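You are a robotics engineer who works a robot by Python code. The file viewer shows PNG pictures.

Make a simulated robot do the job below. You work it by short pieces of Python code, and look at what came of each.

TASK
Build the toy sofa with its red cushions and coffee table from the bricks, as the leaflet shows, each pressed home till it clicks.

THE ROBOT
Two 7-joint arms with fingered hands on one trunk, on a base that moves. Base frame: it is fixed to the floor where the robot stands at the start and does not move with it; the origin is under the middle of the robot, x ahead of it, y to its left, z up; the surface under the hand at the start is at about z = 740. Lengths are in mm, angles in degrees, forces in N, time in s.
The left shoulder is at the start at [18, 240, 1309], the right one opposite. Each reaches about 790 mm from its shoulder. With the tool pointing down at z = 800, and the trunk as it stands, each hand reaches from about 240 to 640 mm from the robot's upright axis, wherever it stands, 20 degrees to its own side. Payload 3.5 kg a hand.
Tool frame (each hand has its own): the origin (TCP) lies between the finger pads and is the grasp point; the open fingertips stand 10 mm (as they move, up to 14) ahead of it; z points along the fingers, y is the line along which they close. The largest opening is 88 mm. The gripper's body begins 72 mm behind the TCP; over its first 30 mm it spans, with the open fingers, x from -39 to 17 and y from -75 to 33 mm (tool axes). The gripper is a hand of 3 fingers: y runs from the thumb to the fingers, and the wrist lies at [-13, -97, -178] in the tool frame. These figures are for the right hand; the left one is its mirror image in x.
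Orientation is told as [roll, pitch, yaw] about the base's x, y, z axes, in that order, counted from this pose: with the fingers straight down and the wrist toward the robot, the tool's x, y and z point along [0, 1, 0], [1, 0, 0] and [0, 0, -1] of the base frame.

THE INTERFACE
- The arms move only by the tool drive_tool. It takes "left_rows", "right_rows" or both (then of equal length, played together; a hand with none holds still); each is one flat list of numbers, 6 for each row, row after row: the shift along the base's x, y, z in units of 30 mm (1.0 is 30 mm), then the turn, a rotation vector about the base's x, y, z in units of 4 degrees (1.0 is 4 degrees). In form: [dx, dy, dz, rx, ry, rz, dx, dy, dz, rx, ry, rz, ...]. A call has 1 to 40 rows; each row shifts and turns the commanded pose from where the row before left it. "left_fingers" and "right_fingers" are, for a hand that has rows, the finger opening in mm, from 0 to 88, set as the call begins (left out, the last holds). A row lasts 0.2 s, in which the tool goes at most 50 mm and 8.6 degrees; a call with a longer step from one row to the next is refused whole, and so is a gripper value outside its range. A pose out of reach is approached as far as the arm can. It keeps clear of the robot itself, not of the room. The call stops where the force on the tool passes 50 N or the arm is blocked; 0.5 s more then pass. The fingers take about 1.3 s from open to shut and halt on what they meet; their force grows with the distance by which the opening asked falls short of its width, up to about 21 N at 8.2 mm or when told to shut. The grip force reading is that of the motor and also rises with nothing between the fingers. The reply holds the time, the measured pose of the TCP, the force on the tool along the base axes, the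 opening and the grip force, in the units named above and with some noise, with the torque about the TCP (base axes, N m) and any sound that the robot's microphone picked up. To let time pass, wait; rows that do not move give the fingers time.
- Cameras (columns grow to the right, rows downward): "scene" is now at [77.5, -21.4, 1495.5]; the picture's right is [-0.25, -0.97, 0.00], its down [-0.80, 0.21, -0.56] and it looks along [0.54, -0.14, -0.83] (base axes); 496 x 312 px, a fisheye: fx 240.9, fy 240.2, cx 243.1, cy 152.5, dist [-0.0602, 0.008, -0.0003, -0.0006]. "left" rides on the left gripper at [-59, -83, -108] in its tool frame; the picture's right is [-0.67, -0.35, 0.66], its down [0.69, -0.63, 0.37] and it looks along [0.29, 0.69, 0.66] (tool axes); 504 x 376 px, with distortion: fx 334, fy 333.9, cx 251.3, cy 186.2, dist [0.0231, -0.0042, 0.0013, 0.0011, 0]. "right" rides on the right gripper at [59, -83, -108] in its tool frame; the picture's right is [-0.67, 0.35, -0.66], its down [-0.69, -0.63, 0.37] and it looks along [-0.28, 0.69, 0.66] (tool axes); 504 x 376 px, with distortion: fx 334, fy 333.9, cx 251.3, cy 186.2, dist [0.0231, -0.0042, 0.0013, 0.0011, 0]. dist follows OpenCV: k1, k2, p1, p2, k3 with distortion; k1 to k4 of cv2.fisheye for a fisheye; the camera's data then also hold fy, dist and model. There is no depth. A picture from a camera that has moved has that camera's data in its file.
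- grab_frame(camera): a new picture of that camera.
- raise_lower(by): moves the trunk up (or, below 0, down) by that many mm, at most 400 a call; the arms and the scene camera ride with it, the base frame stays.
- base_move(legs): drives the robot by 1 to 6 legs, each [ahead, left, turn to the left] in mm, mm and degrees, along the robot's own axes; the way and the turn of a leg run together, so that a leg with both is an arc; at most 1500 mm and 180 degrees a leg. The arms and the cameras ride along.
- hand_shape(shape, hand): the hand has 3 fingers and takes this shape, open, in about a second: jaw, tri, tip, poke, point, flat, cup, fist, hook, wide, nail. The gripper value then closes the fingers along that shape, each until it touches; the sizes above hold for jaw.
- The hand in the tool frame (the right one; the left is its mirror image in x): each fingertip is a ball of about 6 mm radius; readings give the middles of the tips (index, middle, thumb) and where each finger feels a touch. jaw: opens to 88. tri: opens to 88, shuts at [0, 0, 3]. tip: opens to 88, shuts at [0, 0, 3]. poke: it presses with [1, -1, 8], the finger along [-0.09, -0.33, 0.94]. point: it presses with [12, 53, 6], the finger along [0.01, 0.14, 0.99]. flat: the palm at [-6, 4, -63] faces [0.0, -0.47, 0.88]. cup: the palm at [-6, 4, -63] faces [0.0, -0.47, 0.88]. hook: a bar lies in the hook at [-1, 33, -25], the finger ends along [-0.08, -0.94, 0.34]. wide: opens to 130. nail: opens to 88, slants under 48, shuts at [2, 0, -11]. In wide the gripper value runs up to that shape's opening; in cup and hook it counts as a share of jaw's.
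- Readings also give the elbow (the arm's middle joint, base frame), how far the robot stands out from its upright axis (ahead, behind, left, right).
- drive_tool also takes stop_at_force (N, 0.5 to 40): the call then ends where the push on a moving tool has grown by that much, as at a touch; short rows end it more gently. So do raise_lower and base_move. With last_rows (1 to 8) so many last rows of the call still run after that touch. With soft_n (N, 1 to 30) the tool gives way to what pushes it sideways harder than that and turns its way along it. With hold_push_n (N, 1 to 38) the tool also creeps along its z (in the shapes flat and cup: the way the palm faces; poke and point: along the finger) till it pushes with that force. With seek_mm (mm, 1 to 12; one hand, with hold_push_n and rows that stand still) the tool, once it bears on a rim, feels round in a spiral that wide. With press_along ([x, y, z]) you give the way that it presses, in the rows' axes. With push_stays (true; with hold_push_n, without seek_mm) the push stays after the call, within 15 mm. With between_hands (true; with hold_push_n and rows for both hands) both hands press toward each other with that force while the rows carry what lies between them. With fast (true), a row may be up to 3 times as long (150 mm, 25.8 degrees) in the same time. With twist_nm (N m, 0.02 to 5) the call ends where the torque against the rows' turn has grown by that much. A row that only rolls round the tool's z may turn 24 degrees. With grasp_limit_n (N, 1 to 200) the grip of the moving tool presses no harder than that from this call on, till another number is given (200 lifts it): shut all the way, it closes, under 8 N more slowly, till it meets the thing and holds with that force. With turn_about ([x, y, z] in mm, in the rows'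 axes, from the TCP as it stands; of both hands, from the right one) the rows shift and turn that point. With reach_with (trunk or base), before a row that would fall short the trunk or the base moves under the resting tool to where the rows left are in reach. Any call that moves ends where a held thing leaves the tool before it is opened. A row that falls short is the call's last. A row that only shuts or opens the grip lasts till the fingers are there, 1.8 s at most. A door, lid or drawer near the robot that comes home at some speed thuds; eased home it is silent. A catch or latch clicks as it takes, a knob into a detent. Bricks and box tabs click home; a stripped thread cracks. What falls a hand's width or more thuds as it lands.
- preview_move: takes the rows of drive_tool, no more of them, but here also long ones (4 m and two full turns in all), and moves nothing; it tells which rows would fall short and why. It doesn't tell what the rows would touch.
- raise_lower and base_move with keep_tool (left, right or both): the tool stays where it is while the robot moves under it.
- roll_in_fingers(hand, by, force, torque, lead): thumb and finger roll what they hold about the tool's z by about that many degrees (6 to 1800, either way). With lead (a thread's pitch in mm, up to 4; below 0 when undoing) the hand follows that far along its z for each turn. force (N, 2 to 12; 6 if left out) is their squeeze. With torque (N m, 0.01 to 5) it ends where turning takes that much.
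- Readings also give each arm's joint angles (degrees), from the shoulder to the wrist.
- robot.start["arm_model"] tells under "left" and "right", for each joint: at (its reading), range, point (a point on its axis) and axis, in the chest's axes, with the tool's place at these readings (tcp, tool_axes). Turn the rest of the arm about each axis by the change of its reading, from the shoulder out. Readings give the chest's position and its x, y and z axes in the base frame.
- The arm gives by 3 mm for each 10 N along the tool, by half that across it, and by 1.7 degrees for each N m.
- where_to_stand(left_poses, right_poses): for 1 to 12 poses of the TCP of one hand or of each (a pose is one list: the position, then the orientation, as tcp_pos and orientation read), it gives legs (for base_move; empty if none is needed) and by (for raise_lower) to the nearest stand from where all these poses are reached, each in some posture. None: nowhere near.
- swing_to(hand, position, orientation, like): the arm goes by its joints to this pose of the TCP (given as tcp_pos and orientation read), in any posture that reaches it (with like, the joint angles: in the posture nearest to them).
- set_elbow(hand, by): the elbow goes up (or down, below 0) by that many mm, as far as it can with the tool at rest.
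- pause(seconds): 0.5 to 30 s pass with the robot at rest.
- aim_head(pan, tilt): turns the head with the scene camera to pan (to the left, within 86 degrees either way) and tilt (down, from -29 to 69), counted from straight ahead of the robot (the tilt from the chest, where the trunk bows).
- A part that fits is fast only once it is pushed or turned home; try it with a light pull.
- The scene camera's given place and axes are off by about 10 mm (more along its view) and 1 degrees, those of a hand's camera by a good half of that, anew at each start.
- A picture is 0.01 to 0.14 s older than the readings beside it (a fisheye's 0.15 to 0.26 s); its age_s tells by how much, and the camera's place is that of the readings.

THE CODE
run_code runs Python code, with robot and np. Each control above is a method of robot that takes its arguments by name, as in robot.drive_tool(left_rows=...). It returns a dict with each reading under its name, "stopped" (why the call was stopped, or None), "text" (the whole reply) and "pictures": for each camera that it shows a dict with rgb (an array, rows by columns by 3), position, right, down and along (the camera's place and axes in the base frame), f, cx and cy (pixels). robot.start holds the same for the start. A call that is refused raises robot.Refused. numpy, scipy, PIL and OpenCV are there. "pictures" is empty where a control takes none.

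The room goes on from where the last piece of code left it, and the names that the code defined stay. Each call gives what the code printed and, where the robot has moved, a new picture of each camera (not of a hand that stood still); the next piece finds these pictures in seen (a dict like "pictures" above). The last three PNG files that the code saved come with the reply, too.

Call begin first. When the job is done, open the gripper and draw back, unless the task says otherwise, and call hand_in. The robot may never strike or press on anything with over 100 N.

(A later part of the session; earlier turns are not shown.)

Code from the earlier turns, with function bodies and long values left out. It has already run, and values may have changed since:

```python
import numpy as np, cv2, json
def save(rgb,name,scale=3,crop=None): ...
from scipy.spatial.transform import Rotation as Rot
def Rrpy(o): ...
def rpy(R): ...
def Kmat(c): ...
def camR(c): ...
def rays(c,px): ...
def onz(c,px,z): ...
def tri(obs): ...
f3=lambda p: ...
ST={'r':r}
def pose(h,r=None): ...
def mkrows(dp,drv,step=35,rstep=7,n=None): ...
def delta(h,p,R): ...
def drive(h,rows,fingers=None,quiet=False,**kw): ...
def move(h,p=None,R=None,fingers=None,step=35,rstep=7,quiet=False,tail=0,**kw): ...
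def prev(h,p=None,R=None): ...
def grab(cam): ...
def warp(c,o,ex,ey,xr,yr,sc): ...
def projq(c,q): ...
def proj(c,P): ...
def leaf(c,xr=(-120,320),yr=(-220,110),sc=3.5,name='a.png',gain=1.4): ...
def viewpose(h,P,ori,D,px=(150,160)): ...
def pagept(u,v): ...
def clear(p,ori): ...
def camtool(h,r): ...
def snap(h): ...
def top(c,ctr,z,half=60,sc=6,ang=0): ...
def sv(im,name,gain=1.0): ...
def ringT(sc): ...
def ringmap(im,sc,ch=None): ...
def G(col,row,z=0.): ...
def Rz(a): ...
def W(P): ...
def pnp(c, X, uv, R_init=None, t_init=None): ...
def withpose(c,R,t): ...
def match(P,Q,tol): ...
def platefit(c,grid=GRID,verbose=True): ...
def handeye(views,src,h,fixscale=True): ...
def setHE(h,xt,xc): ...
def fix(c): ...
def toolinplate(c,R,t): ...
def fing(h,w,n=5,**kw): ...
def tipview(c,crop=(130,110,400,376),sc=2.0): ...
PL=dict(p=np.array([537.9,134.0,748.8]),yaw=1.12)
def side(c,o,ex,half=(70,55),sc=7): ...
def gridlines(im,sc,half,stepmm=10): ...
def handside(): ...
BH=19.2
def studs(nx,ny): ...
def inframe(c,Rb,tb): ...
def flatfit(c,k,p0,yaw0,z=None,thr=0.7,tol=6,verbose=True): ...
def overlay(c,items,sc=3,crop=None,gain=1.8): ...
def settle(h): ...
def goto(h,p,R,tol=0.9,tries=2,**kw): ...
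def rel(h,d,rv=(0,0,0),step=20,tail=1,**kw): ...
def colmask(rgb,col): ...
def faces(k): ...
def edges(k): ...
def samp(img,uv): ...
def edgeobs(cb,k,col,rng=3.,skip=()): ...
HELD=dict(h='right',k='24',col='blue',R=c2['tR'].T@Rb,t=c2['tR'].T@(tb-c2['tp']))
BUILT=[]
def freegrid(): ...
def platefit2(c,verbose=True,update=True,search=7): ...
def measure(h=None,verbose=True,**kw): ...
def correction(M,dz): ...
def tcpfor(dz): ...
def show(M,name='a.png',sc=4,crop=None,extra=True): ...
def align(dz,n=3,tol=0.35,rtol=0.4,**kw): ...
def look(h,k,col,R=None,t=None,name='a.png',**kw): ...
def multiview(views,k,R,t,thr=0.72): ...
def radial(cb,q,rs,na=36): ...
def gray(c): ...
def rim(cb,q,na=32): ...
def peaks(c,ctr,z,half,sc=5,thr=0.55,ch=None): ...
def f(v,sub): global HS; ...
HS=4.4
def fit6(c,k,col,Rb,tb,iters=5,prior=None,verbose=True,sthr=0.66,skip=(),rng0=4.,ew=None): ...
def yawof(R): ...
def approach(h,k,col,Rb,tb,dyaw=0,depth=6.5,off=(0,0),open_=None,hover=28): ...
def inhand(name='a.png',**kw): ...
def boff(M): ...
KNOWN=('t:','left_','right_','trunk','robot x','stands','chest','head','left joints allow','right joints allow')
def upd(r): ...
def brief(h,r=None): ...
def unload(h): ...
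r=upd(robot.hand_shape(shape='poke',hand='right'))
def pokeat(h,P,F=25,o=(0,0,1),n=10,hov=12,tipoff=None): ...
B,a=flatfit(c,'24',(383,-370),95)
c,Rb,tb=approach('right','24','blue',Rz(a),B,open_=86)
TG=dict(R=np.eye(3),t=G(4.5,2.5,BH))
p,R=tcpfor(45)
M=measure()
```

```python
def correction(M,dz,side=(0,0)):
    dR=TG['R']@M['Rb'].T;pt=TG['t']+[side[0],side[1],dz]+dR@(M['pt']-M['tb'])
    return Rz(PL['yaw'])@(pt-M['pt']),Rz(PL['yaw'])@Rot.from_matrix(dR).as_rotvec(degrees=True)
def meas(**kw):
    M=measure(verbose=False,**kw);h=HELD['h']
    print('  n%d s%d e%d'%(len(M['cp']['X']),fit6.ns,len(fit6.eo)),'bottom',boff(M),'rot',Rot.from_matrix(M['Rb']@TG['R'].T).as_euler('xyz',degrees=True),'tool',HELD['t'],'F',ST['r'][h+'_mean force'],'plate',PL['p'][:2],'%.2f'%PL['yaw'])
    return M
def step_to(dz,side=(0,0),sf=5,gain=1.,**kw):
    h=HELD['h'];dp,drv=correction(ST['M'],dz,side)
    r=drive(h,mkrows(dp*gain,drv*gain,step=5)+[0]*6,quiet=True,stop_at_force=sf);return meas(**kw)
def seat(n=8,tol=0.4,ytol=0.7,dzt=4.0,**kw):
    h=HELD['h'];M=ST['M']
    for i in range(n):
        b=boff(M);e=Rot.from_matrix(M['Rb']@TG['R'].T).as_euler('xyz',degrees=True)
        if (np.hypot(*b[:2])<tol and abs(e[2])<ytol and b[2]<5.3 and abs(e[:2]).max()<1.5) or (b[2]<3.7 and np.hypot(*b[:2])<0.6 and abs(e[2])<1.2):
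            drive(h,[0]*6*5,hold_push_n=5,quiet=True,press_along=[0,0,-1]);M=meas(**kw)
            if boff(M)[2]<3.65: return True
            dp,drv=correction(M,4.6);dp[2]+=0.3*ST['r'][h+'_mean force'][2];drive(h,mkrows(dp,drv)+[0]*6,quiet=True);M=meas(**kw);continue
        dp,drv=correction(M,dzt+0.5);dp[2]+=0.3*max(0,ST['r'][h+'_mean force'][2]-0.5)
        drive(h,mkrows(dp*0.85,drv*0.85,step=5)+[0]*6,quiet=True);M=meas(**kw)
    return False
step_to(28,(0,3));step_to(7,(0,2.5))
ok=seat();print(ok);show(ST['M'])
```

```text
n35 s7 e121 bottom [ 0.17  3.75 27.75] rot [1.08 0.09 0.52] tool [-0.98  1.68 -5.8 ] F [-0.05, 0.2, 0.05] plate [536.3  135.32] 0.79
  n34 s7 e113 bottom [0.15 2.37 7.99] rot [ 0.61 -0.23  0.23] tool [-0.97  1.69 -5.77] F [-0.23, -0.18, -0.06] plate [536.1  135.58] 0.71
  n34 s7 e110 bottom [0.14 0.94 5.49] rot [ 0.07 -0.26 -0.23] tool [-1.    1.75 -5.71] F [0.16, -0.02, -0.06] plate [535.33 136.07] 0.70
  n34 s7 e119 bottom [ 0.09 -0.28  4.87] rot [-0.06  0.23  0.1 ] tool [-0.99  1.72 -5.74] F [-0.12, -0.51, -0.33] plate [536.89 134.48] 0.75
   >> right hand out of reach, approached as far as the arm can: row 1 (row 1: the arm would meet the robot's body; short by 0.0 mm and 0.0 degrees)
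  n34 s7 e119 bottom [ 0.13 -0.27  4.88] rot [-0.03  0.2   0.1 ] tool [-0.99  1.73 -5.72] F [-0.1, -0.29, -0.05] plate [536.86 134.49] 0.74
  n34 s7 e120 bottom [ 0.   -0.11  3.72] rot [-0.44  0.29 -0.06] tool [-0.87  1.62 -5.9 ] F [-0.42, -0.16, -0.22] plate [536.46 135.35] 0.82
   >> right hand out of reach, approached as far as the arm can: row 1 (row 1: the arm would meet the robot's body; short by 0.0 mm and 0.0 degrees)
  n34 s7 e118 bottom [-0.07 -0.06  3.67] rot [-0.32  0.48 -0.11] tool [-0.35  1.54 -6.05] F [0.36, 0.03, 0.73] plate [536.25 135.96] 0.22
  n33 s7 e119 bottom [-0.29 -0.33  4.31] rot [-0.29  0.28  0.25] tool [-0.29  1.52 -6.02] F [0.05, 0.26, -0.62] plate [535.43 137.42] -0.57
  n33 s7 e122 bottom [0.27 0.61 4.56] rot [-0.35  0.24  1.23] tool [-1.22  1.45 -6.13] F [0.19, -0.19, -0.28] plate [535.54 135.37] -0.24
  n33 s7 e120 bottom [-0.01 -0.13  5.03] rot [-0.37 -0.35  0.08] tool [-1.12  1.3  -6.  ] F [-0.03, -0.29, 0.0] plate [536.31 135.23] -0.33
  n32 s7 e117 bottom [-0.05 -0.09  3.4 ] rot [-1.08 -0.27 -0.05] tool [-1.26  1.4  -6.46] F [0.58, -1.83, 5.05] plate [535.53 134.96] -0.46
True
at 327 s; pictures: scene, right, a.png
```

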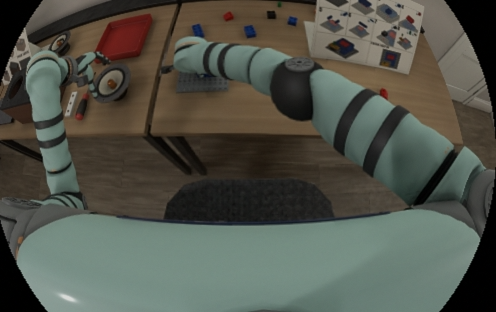

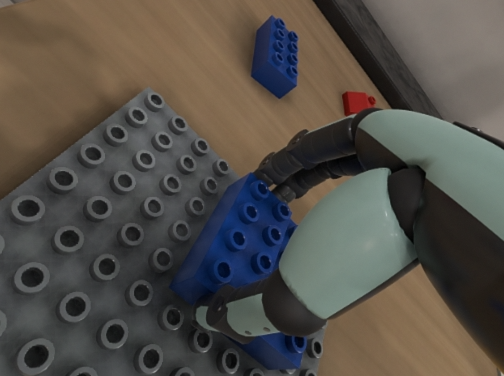

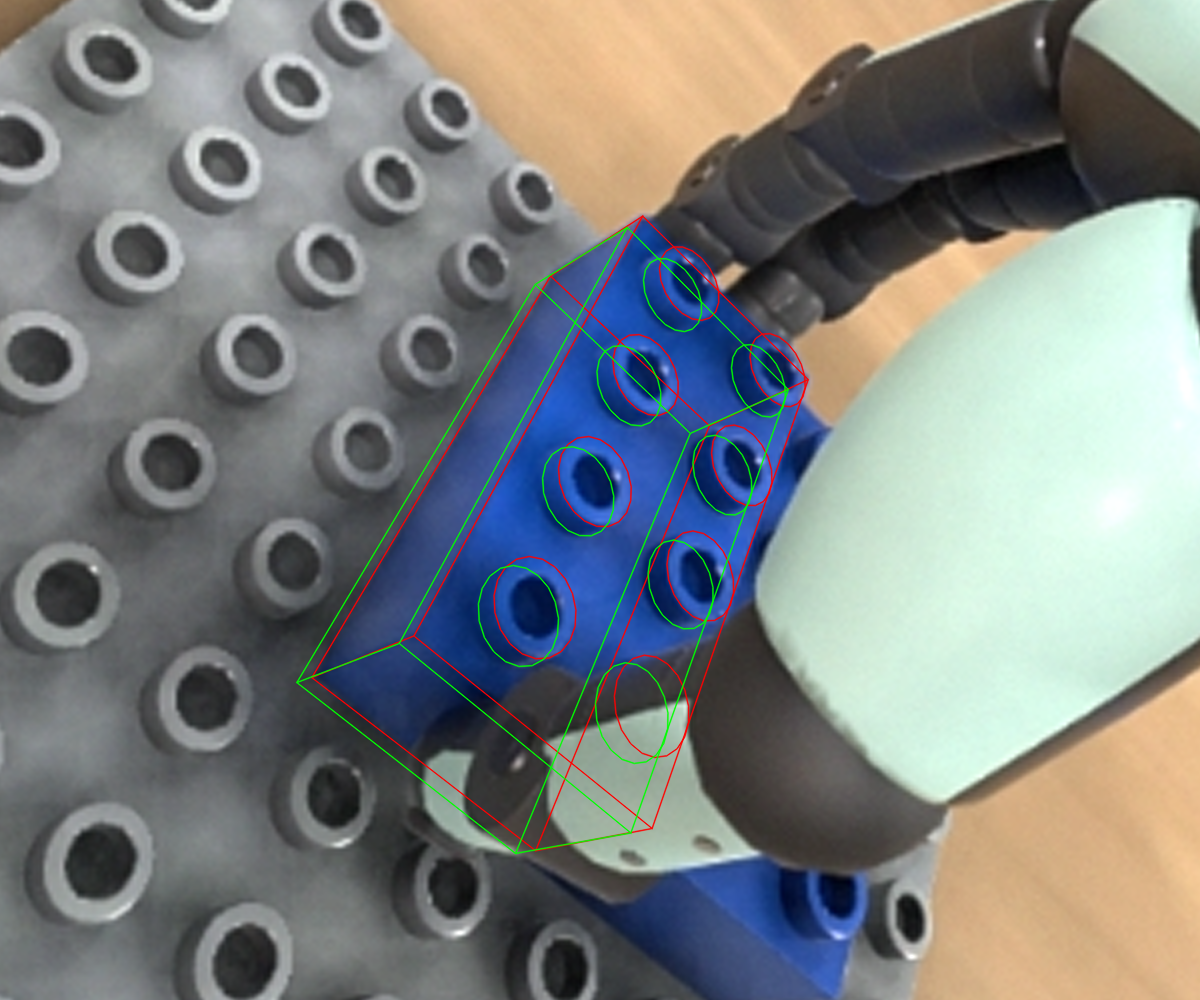

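```python
r=drive('right',[0]*6*12,hold_push_n=24,press_along=[0,0,-1]);M=meas();show(M)
```

```text
>> right hand out of reach, approached as far as the arm can: row 1 (row 1: the arm would meet the robot's body; short by 0.0 mm and 0.0 degrees)
right t 327.1 pos [550.1, 136.3, 765.0] ori [0.2, -1.0, -1.4] F [-0.5, -0.7, 5.6] T [-0.01, 0.01, 0.02] w 52.1 gf 21.4
  n33 s7 e115 bottom [-0.07 -0.09  3.37] rot [-1.07 -0.26 -0.06] tool [-1.06  1.47 -6.62] F [0.35, -1.09, 6.22] plate [535.53 134.93] -0.33
at 328 s; pictures: scene, a.png
```

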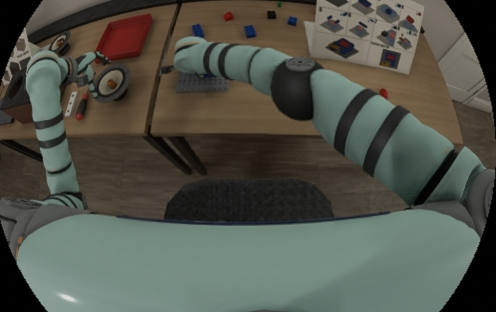

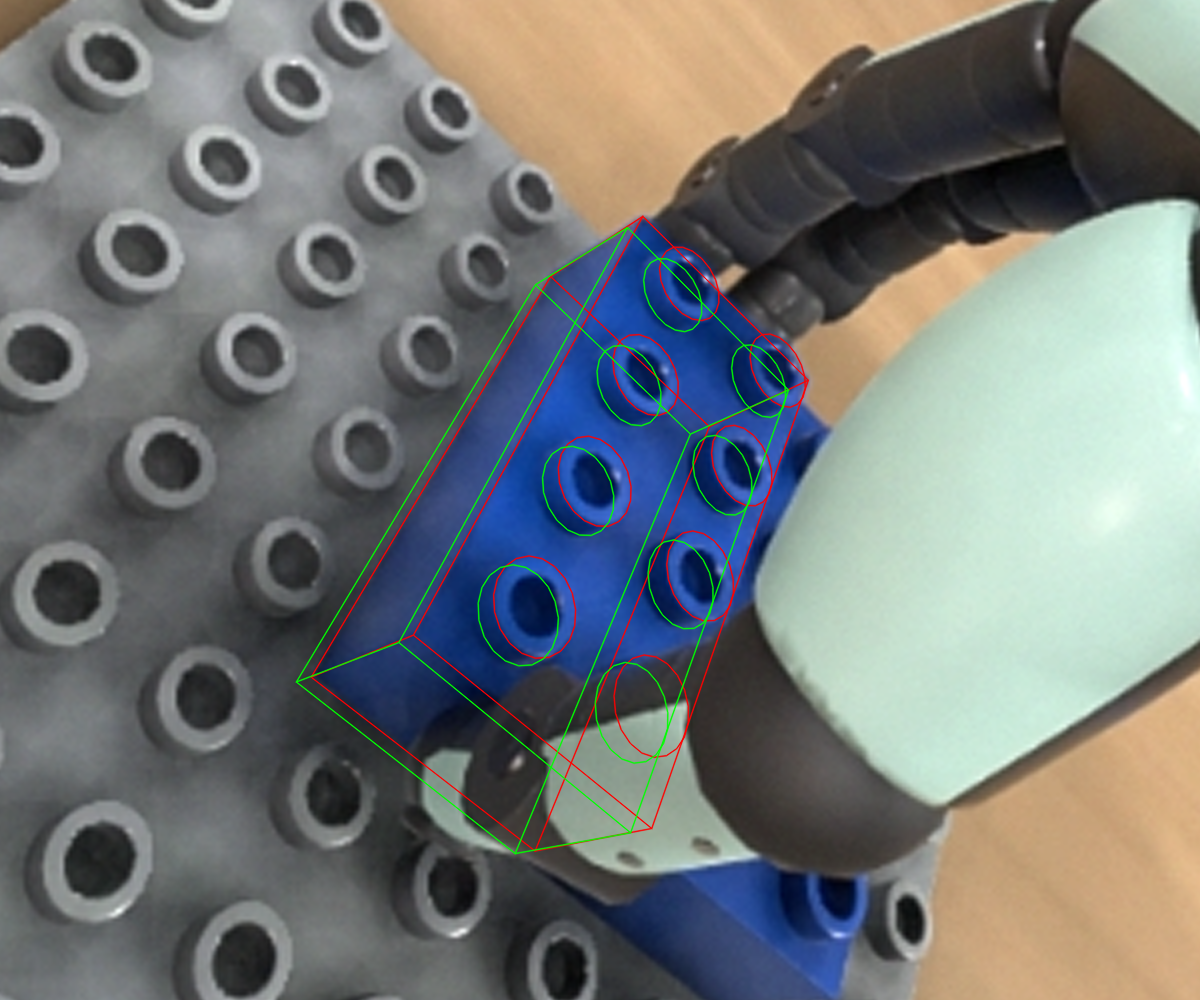

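```python
rel('right',(0,0,40),step=6)
p_before=pose('right')[0]
rel('right',(0,-100,30),step=30)
r=upd(robot.base_move(legs=[[0,100,0]]));print(r['robot x, y, heading'],r['stopped'],r['stands out']);brief('right');brief('left')
p,R=tcpfor(40);goto('right',p,R);brief('right');print([l for l in ST['r']['text'].split('\n') if 'allow' in l])
M=measure();show(M)
```

```text
right t 330.2 pos [551.3, 137.1, 802.6] ori [0.2, -1.0, -1.4] F [-0.3, 0.9, -1.6] T [0.0, -0.01, -0.03] w 51.8 gf 20.9
right t 331.7 pos [550.0, 36.2, 833.7] ori [0.3, -0.9, -1.4] F [-1.0, 1.0, -1.5] T [0.0, 0.0, -0.02] w 52.2 gf 20.7
[0.1, 101.2, 0.1] None [610.0, 230.0, 465.0, 310.0]
right t 333.5 pos [551.1, 138.6, 834.4] ori [0.2, -0.8, -1.2] F [-1.1, 0.0, -0.8] T [0.0, -0.03, -0.01] w 52.2 gf 20.8
left t 333.5 pos [420.5, 464.8, 936.7] ori [-0.3, 0.1, 0.1] F [-0.1, 0.0, 1.0] T [-0.03, 0.02, -0.02] w 86.1 gf 0.0
right t 336.7 pos [549.9, 135.2, 802.0] ori [1.3, -1.2, -1.3] F [0.1, 0.5, 0.2] T [0.01, 0.01, 0.05] w 52.2 gf 21.5
["right joints allow a turn about the tool's z of: [60.0, -50.0]"]
Traceback (most recent call last):
  File "code48", line 7, in <module>
    M=measure();show(M)
  File "code28", line 34, in measure
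    h=h or HELD['h'];c=fix(snap(h));cp=platefit2(c,verbose)
                                       ~~~~~~~~~^^^^^^^^^^^
  File "code28", line 27, in platefit2
    X=np.vstack(X);UV=np.vstack(UV);R,t,res=pnp(c,X,UV,R,t)
ValueError: need at least one array to concatenate
at 337 s; pictures: scene, right, left
```

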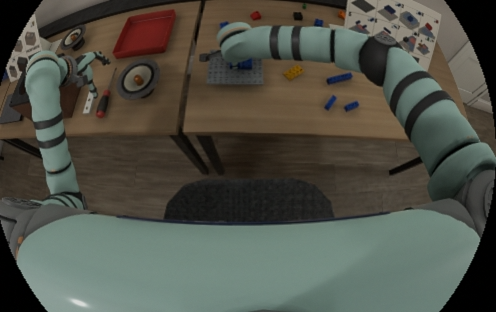

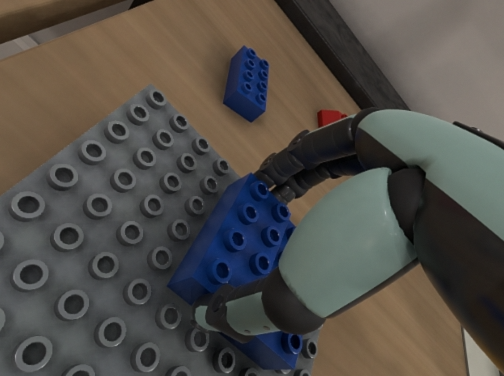

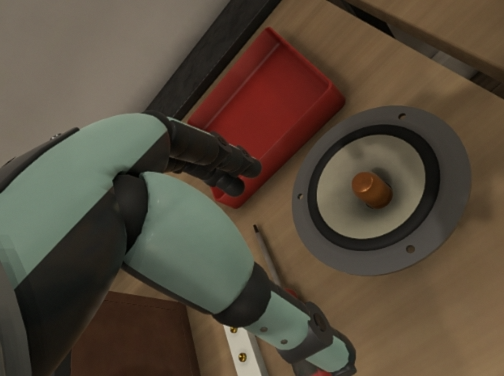

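```python
rel('right',(0,0,-30),step=5,tail=0,stop_at_force=4)
rel('right',(0,0,-12),step=1.5,tail=1,stop_at_force=4)
M=meas();show(M);print(PL)
```

```text
right t 338.9 pos [549.0, 136.1, 771.9] ori [1.3, -1.2, -1.3] F [-0.6, -0.3, -1.6] T [0.03, 0.04, 0.02] w 52.0 gf 21.0
   >> stopped in row 7 (right hand): the force on the tool changed by as much as was asked; the commanded pose now lies on the row's line, as far along as the tool got
right t 340.8 pos [550.6, 136.7, 766.0] ori [1.2, -1.1, -1.3] F [0.3, 0.5, -0.2] T [0.05, -0.02, 0.0] w 52.8 gf 20.7
  n32 s7 e120 bottom [-0.3  -0.01  3.65] rot [-0.16 -0.29 -0.06] tool [-0.57  1.32 -6.18] F [0.52, -0.67, 0.33] plate [536.14 135.95] -0.09
{'p': array([536.14, 135.95, 749.38]), 'yaw': np.float64(-0.08920662183114489)}
at 341 s; pictures: scene, right, a.png
```

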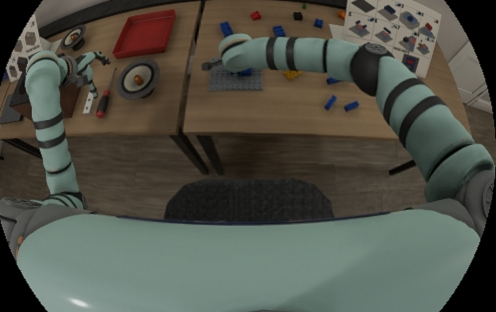

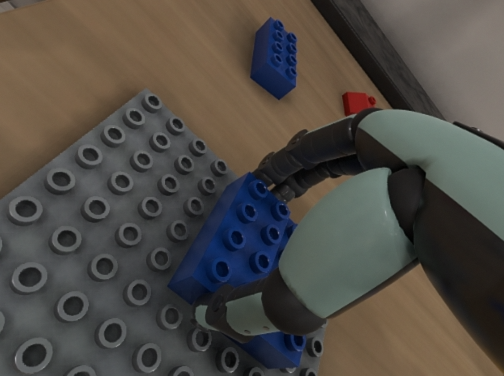

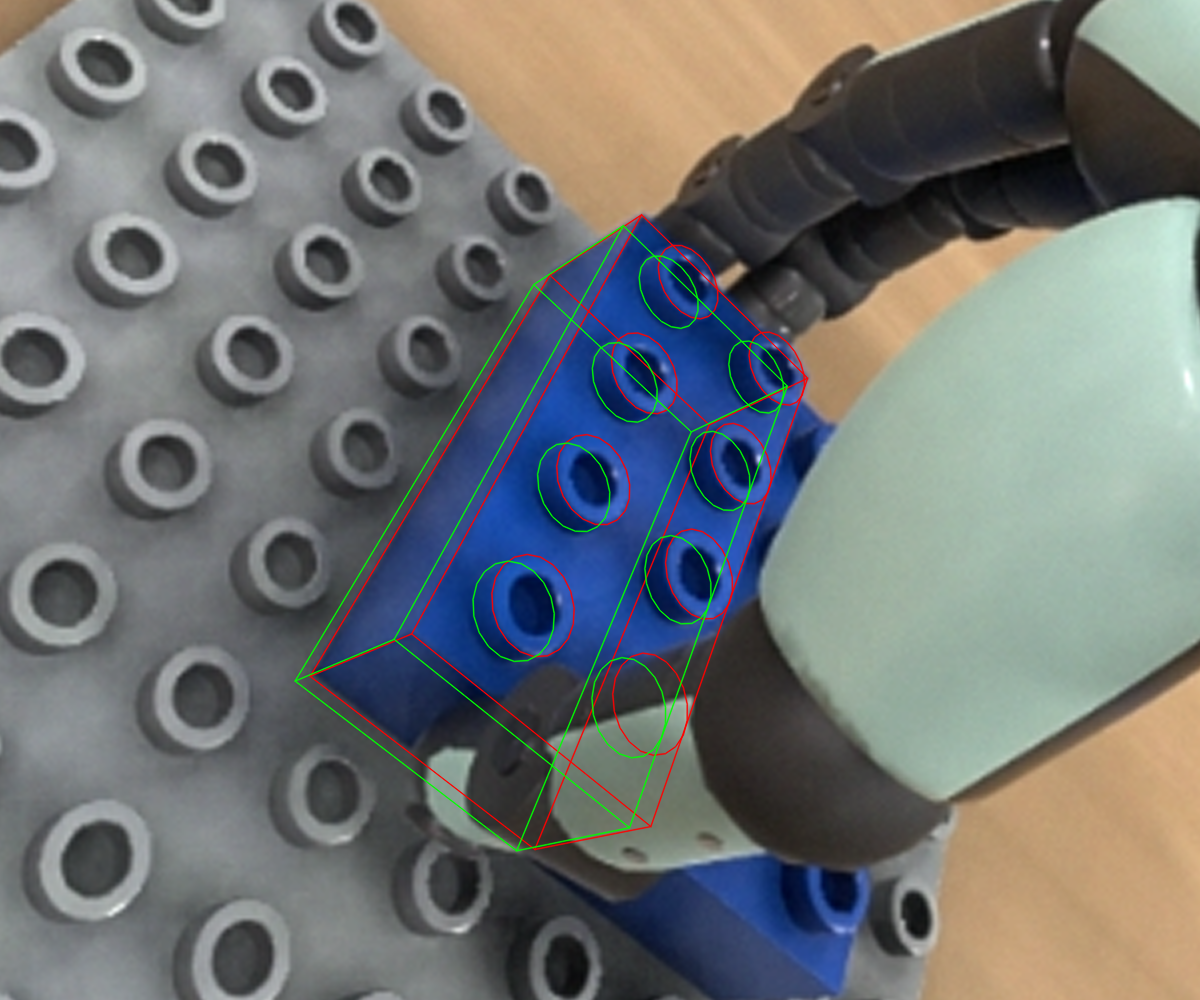

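```python
def clicked(r): return 'click' in r['text']
r=drive('right',[0]*6*12,hold_push_n=24,press_along=[0,0,-1]);M=meas();ck=clicked(r) or clicked(ST['r'])
unload('right')
fing('right',80,5)
rel('right',(0,0,45),step=10)
M=look('right','24','blue');print('click',ck)
```

```text
>> heard: click
right t 344.1 pos [550.9, 137.6, 760.9] ori [1.2, -1.3, -1.3] F [-1.0, -1.96, 18.86] T [-0.02, 0.13, -0.09] w 51.3 gf 21.3
  n31 s7 e122 bottom [-0.21  0.03  0.23] rot [ 0.01 -0.03  0.04] tool [-1.38  0.98 -8.75] F [-1.8, -2.57, 22.46] plate [535.8 136.1] -0.04
right t 348.0 pos [550.2, 137.6, 761.5] ori [1.1, -1.1, -1.3] F [-1.6, -0.8, 3.5] T [0.01, 0.1, -0.02] w 51.7 gf 21.2
right t 351.9 pos [549.6, 136.5, 805.6] ori [1.1, -1.2, -1.3] F [-1.2, 0.3, 0.3] T [0.0, 0.0, -0.01] w 77.8 gf 0.0
plate n 31 rms 0.09 at [534.72 135.5  749.6 ] rpy [-0.06  0.13  0.17]
 brick: studs 8 edges 142 off target [ 0.01 -0.05 -0.05] rot [ 0.09 -0.3   0.18]
click True
at 352 s; pictures: scene, right, a.png
```

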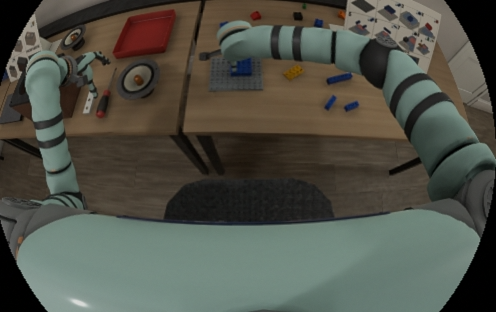

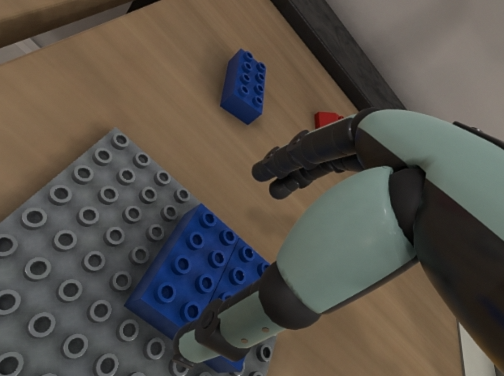

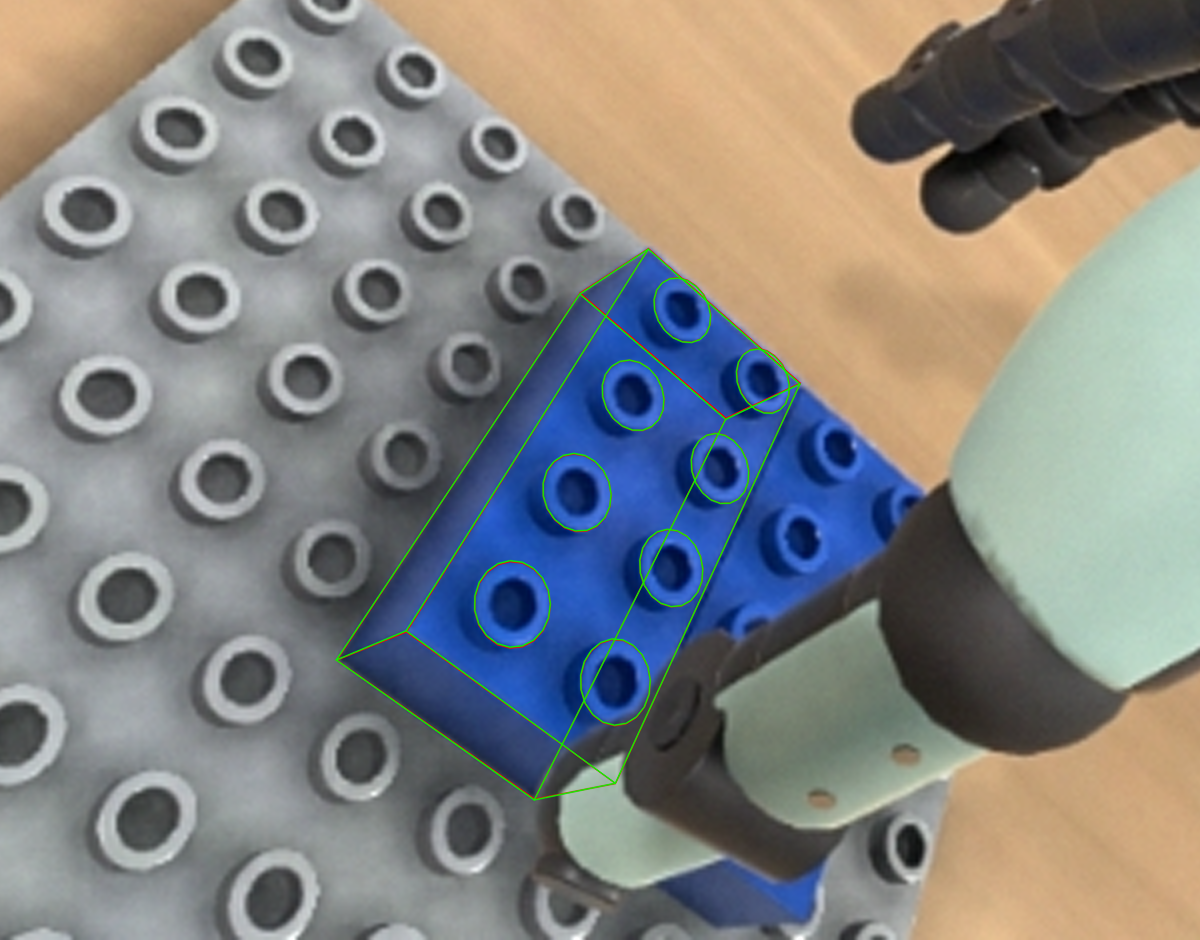

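```python
BUILT.append(('24','blue',TG['R'].copy(),TG['t'].copy()))
move('right',[640,-20,860],[0,-12,0],tail=1)
c=fix(snap('right'));FAR1=c
sv(top(c,(760,50),761.3,(160,130),4),'a.png',1.8)
move('right',[640,-150,900],[0,-15,0],tail=1)
c=fix(snap('right'));FAR2=c
sv(top(c,(780,-80),761.3,(160,130),4),'b.png',1.8)
```

```text
right t 354.3 pos [639.3, -20.4, 859.4] ori [0.5, -12.2, -0.4] F [0.4, 0.1, -0.2] T [-0.04, 0.02, -0.03] w 77.8 gf 0.1
right t 356.9 pos [640.7, -147.6, 899.3] ori [-0.2, -14.8, 0.2] F [-0.2, 0.8, -0.3] T [0.01, -0.01, 0.01] w 77.8 gf 0.0
at 357 s; pictures: scene, right, a.png, b.png
```

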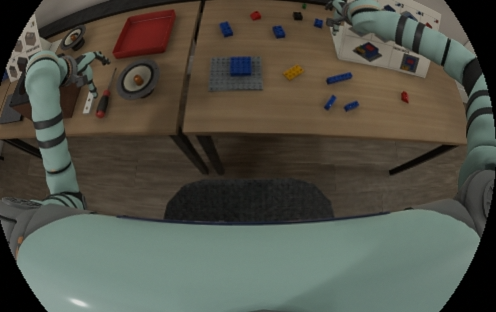

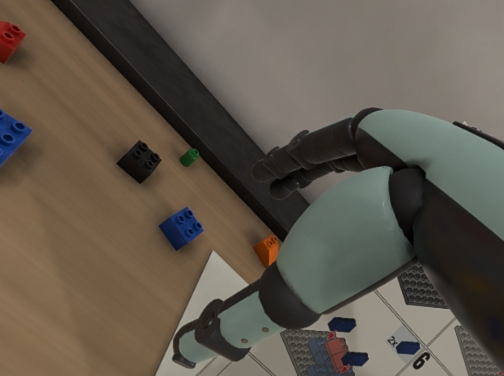

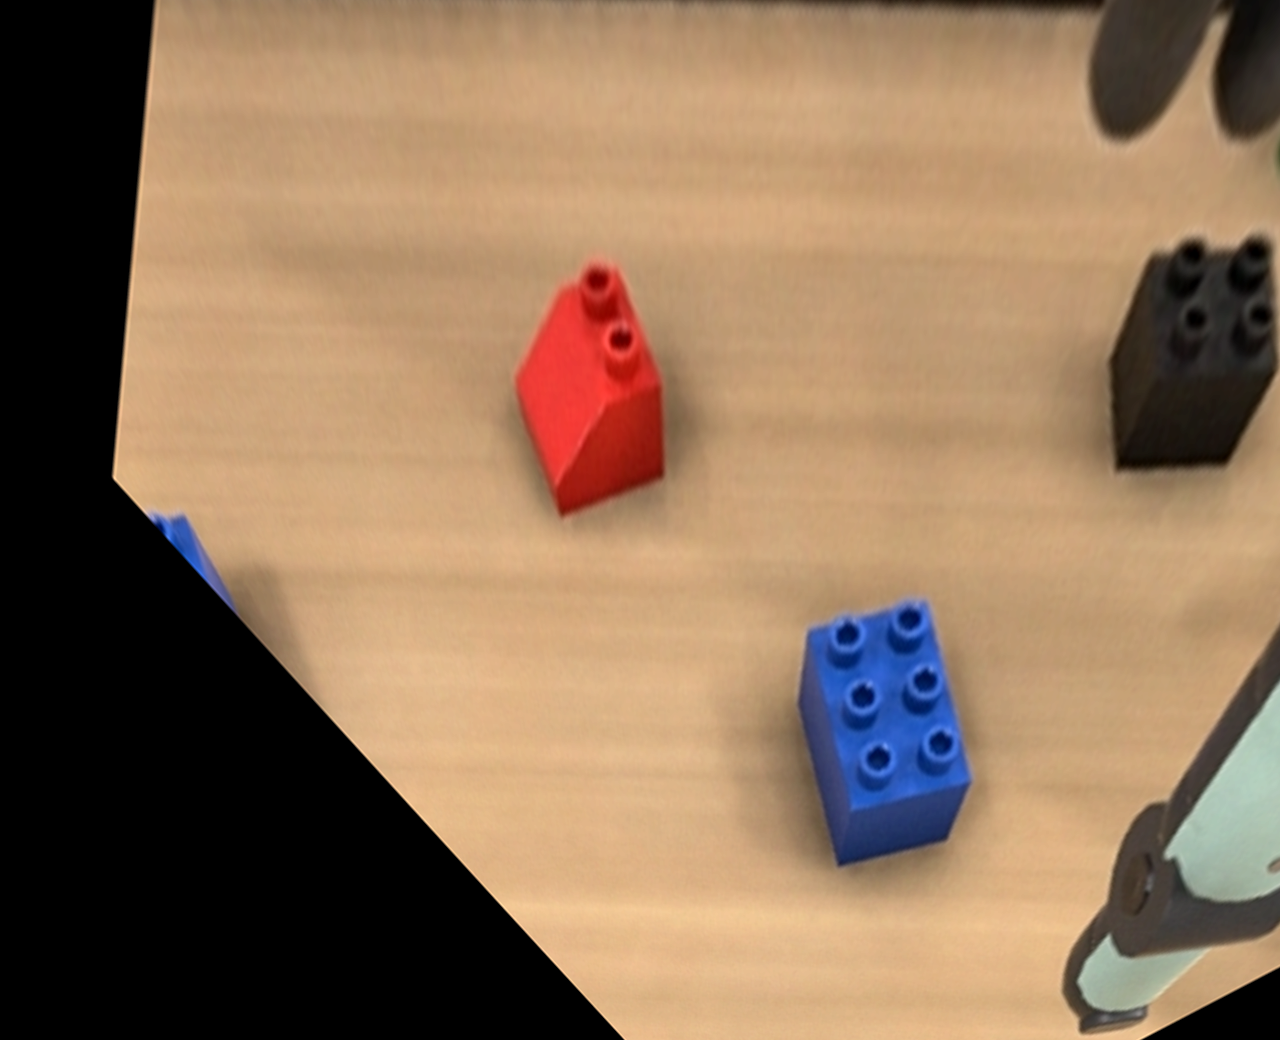

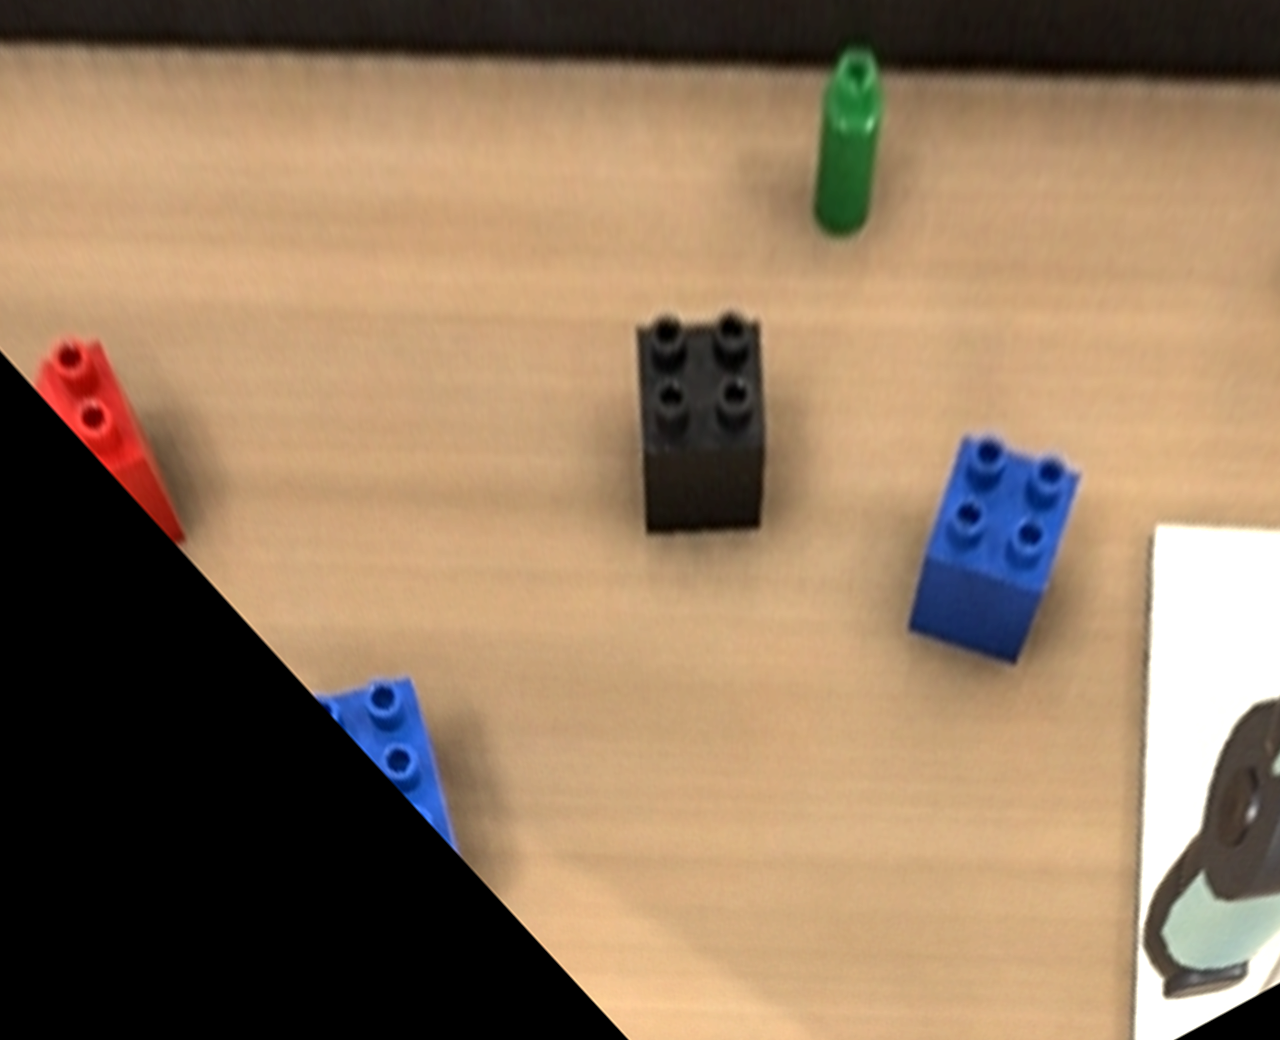

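```python
move('right',[480,-100,900],[0,0,20],tail=0,quiet=True)
move('right',[350,-300,900],[0,0,100],tail=0,quiet=True)
prev('right',[300,-300,900],[-10,0,135])
for h,P in [('left',[722,167,755,0,0,20]),('right',[722,167,755,0,0,20]),('left',[786,-172,755,0,0,-106]),('left',[819,-95,755,0,0,-87]),('left',[892,-134,755,0,0,-45]),('left',[892,-134,755,0,0,0]),('left',[892,-134,755,0,-20,-20]),('left',[815,67,755,0,0,20])]:
    print(h,P,robot.where_to_stand(**{h+'_poses':[P]})['text'].replace('\n',' '))
```

```text
every row is in reach
right fingertips at the last pose, as now bent (base frame): [[263.0, -272.0, 896.0], [272.0, -261.0, 899.0], [332.0, -332.0, 899.0]]
left [722, 167, 755, 0, 0, 20] legs: [[75.0, 0.0, 0.0]] by: -200.0
right [722, 167, 755, 0, 0, 20] legs: [[75.0, 75.0, 0.0]] by: -200.0
left [786, -172, 755, 0, 0, -106] legs: [[225.0, -150.0, 0.0], [0.0, 0.0, -15.0]] by: -200.0
left [819, -95, 755, 0, 0, -87] legs: [[225.0, -75.0, 0.0], [0.0, 0.0, -15.0]] by: -200.0
left [892, -134, 755, 0, 0, -45] legs: [[225.0, -150.0, 0.0], [0.0, 0.0, -15.0]] by: -200.0
left [892, -134, 755, 0, 0, 0] legs: [[225.0, -300.0, 0.0]] by: -200.0
left [892, -134, 755, 0, -20, -20] legs: [[225.0, -225.0, 0.0]] by: -200.0
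left [815, 67, 755, 0, 0, 20] legs: [[150.0, -150.0, 0.0]] by: -200.0
at 362 s; pictures: scene, right
```

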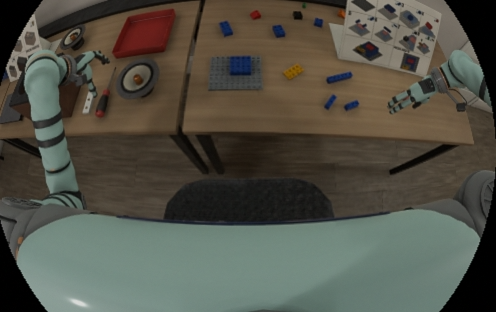

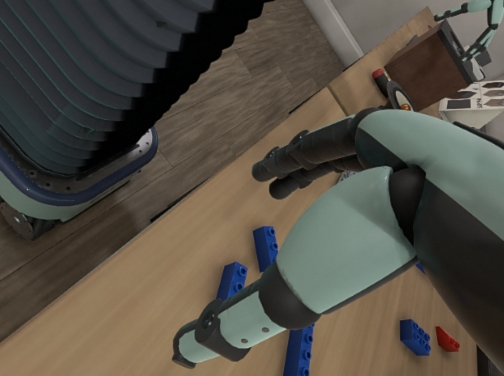

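```python
cA=fix(snap('right'))
move('right',[240,-330,900],[0,0,105],tail=1)
cB=fix(snap('right'))
save(np.clip(cA['rgb']*2.2,0,255),'a.png',3);save(np.clip(cB['rgb']*2.2,0,255),'b.png',3)
im=warp(cB,np.array([200,150,600.]),np.array([1.,0,0]),np.array([0,0,-1.]),(-300,300),(-500,600),1.0)
sv(gridlines(im*2.2,1,(300,500),50),'c.png');print(cB['position'])
```

```text
right t 363.5 pos [240.4, -332.3, 900.1] ori [0.1, 0.5, 104.7] F [-0.5, -0.3, 0.8] T [-0.01, 0.02, -0.02] w 77.8 gf 0.1
[ 207.39 -430.64 1009.22]
at 364 s; pictures: scene, right, a.png, b.png, c.png
```

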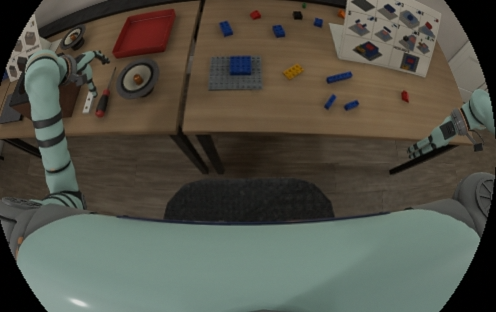

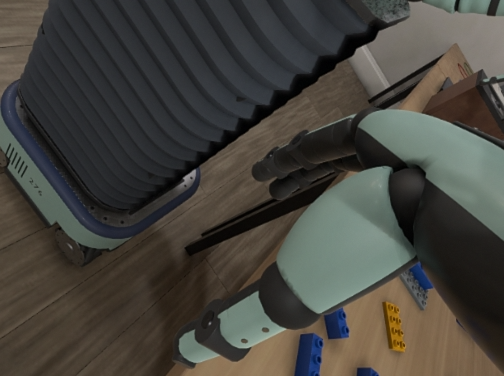

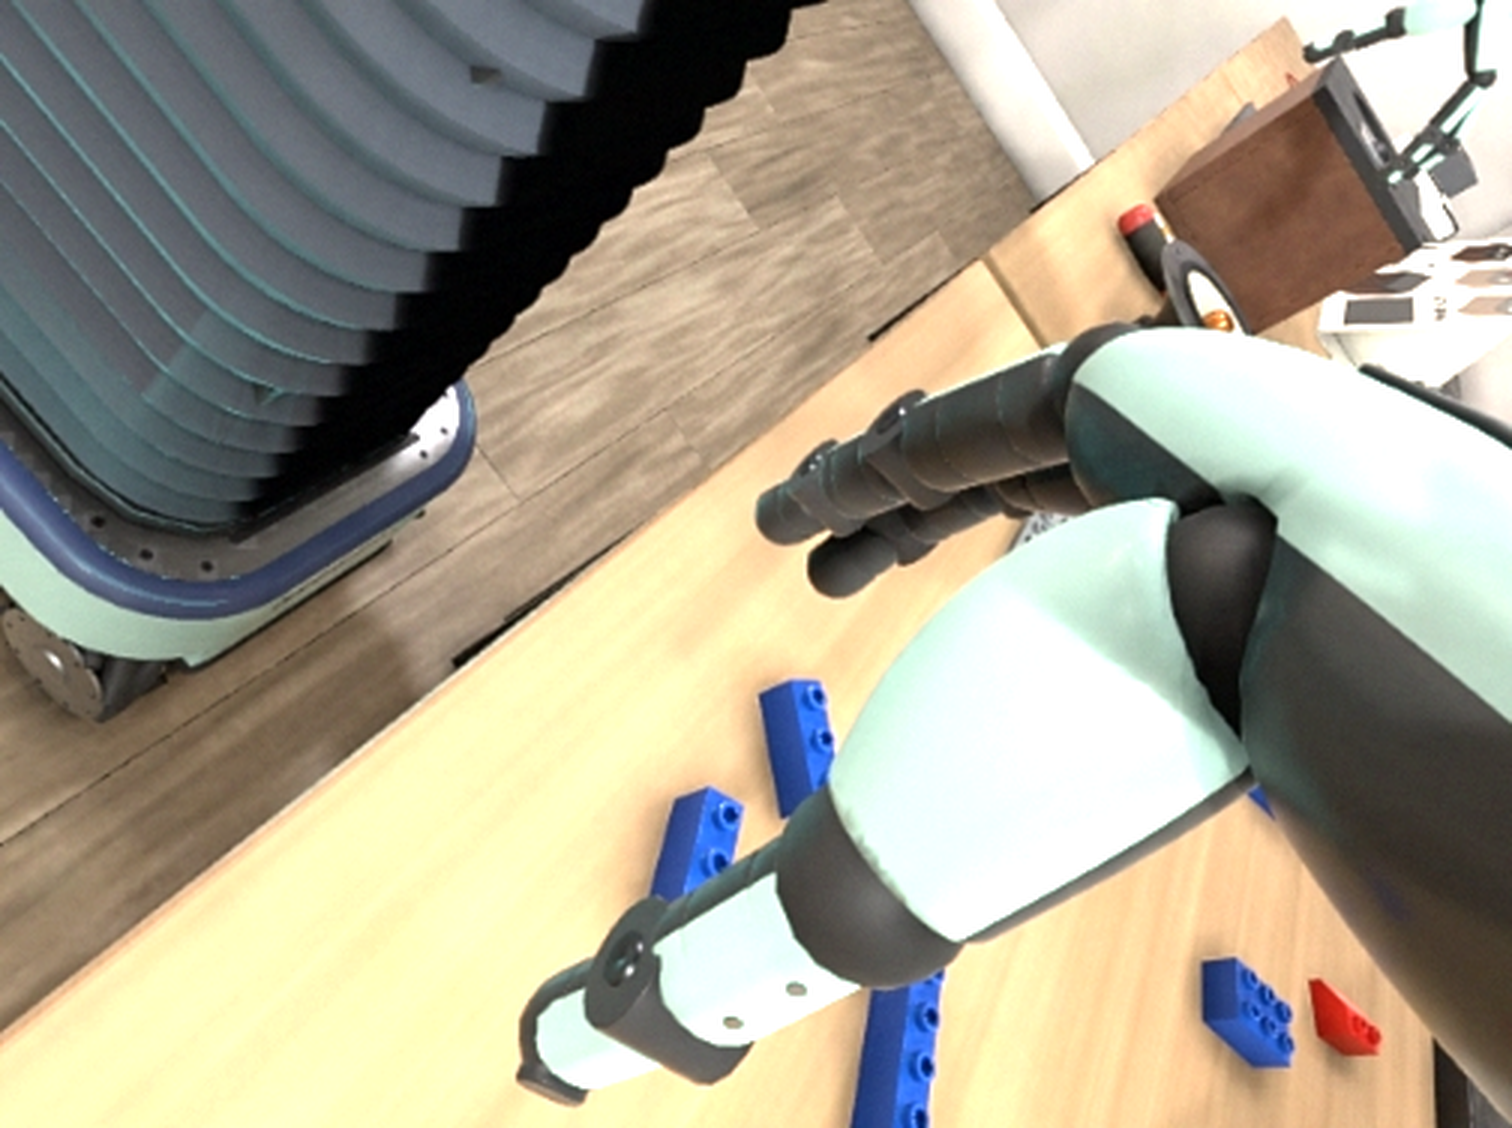

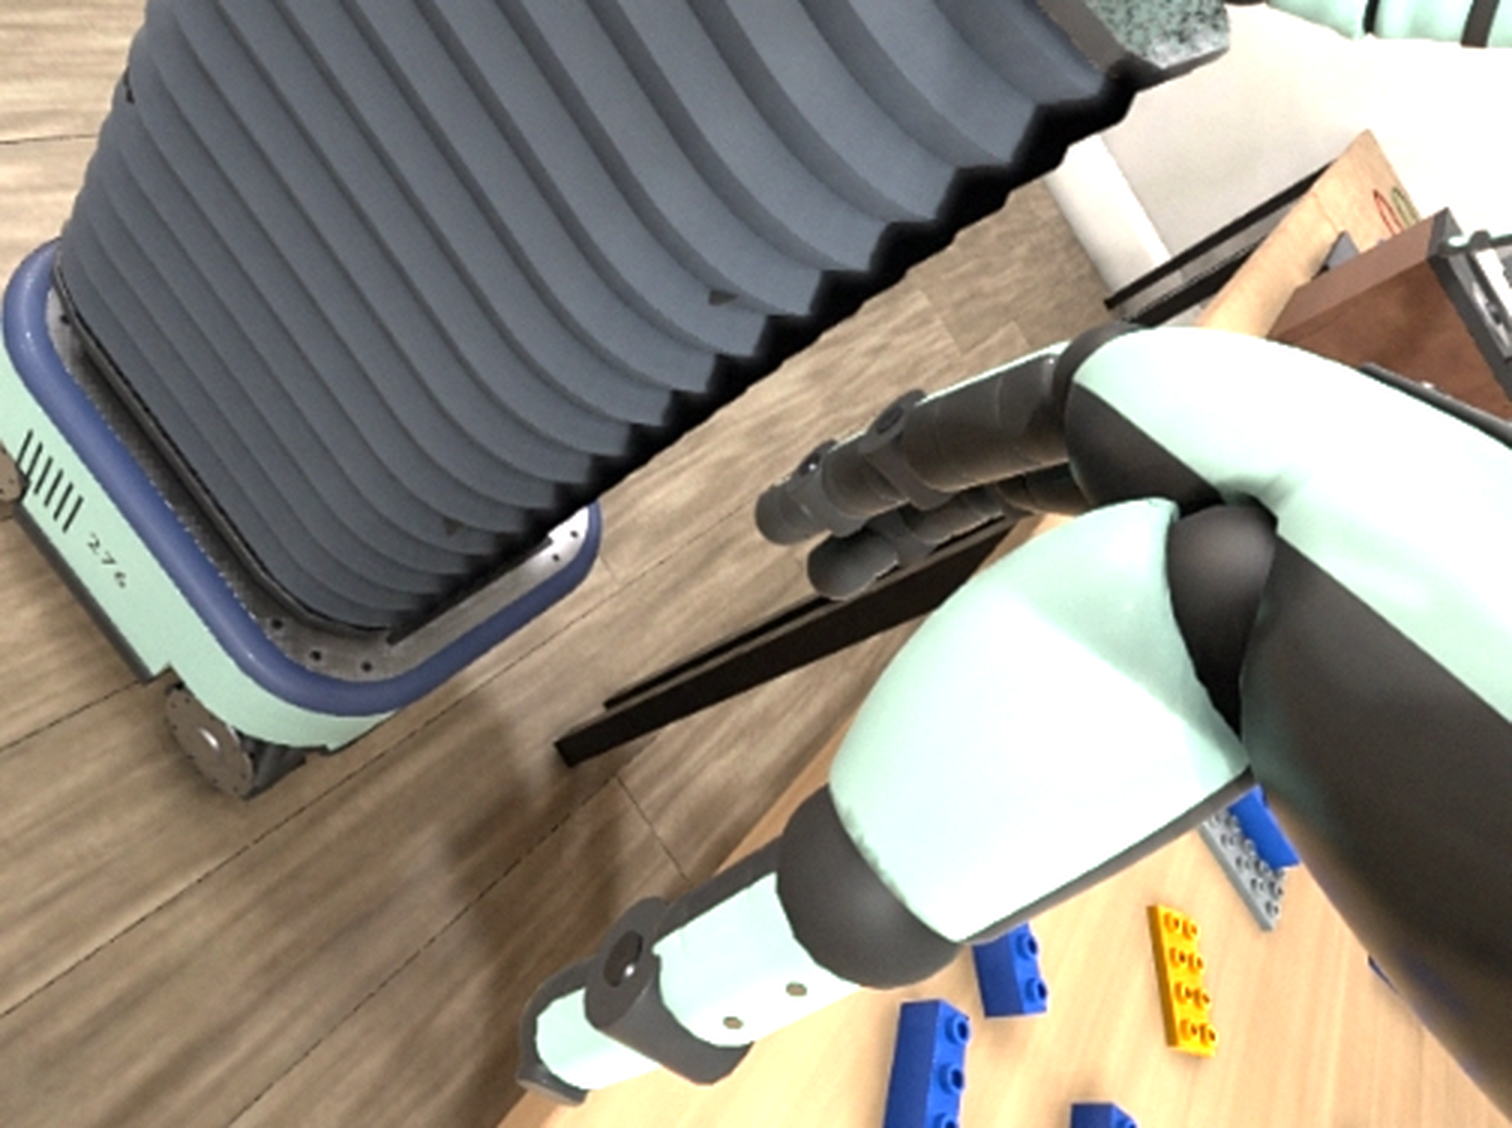

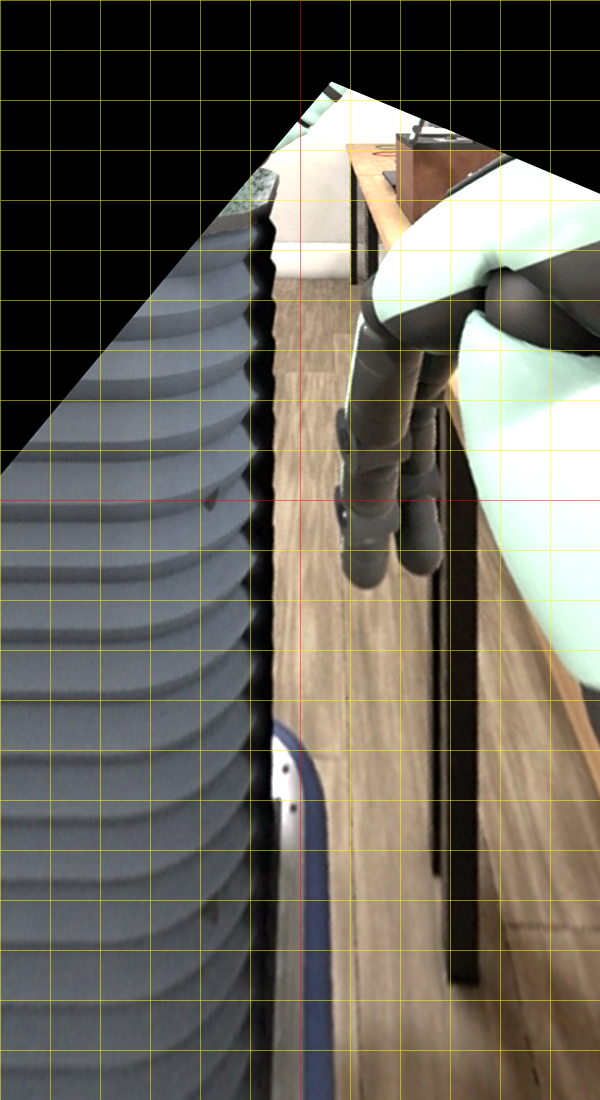

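```python
move('right',[280,-480,930],[0,0,105],tail=1)
move('left',[520,420,980],[0,0,0],tail=1)
def body():
    r=ST['r'];print('base',r['robot x, y, heading'],'chest',r['chest position'],'pitch %.1f'%np.degrees(np.arcsin(r['chest axes'][2][0])),'elbows',r['left_elbow'],r['right_elbow'],r['trunk travel left (down, up)'],r['stopped'])
ims=[]
for by in(-100,-80):
    upd(robot.raise_lower(by=by,keep_tool='both'));body()
    cB=fix(snap('right'))
    im=warp(cB,np.array([200,150,700.]),np.array([1.,0,0]),np.array([0,0,-1.]),(-200,200),(-350,200),1.8)
    ims.append(gridlines(im*2.2,1.8,(200,350),50));print(cB['position'])
sv(np.hstack(ims),'a.png')
```

```text
>> right hand out of reach, approached as far as the arm can: row 3 (row 3: joint 3, 5 at its end (1 is at the shoulder); short by 33.0 mm and 1.0 degrees)
right t 365.7 pos [256.3, -386.6, 914.6] ori [-0.1, 0.7, 105.0] F [0.3, 0.5, 0.5] T [0.01, -0.01, 0.02] w 77.8 gf 0.1
left t 367.7 pos [521.6, 421.1, 981.9] ori [-0.1, 0.1, 0.1] F [0.8, -0.9, -0.5] T [0.01, -0.01, -0.01] w 86.1 gf 0.0
   >> right hand out of reach, approached as far as the arm can: row 1
base [0.1, 101.0, 0.1] chest [3.1, 99.5, 1184.4] pitch 5.9 elbows [213.1, 483.3, 971.0] [70.9, -427.4, 1270.7] [-260.0, 195.0] None
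[ 223.79 -485.13 1023.28]
   >> right hand out of reach, approached as far as the arm can: row 1
base [0.1, 101.0, 0.0] chest [3.1, 99.5, 1184.4] pitch 5.9 elbows [213.1, 483.3, 971.0] [70.9, -427.4, 1270.7] [-260.0, 195.0] None
[ 223.79 -485.13 1023.28]
at 370 s; pictures: scene, right, left, a.png
```

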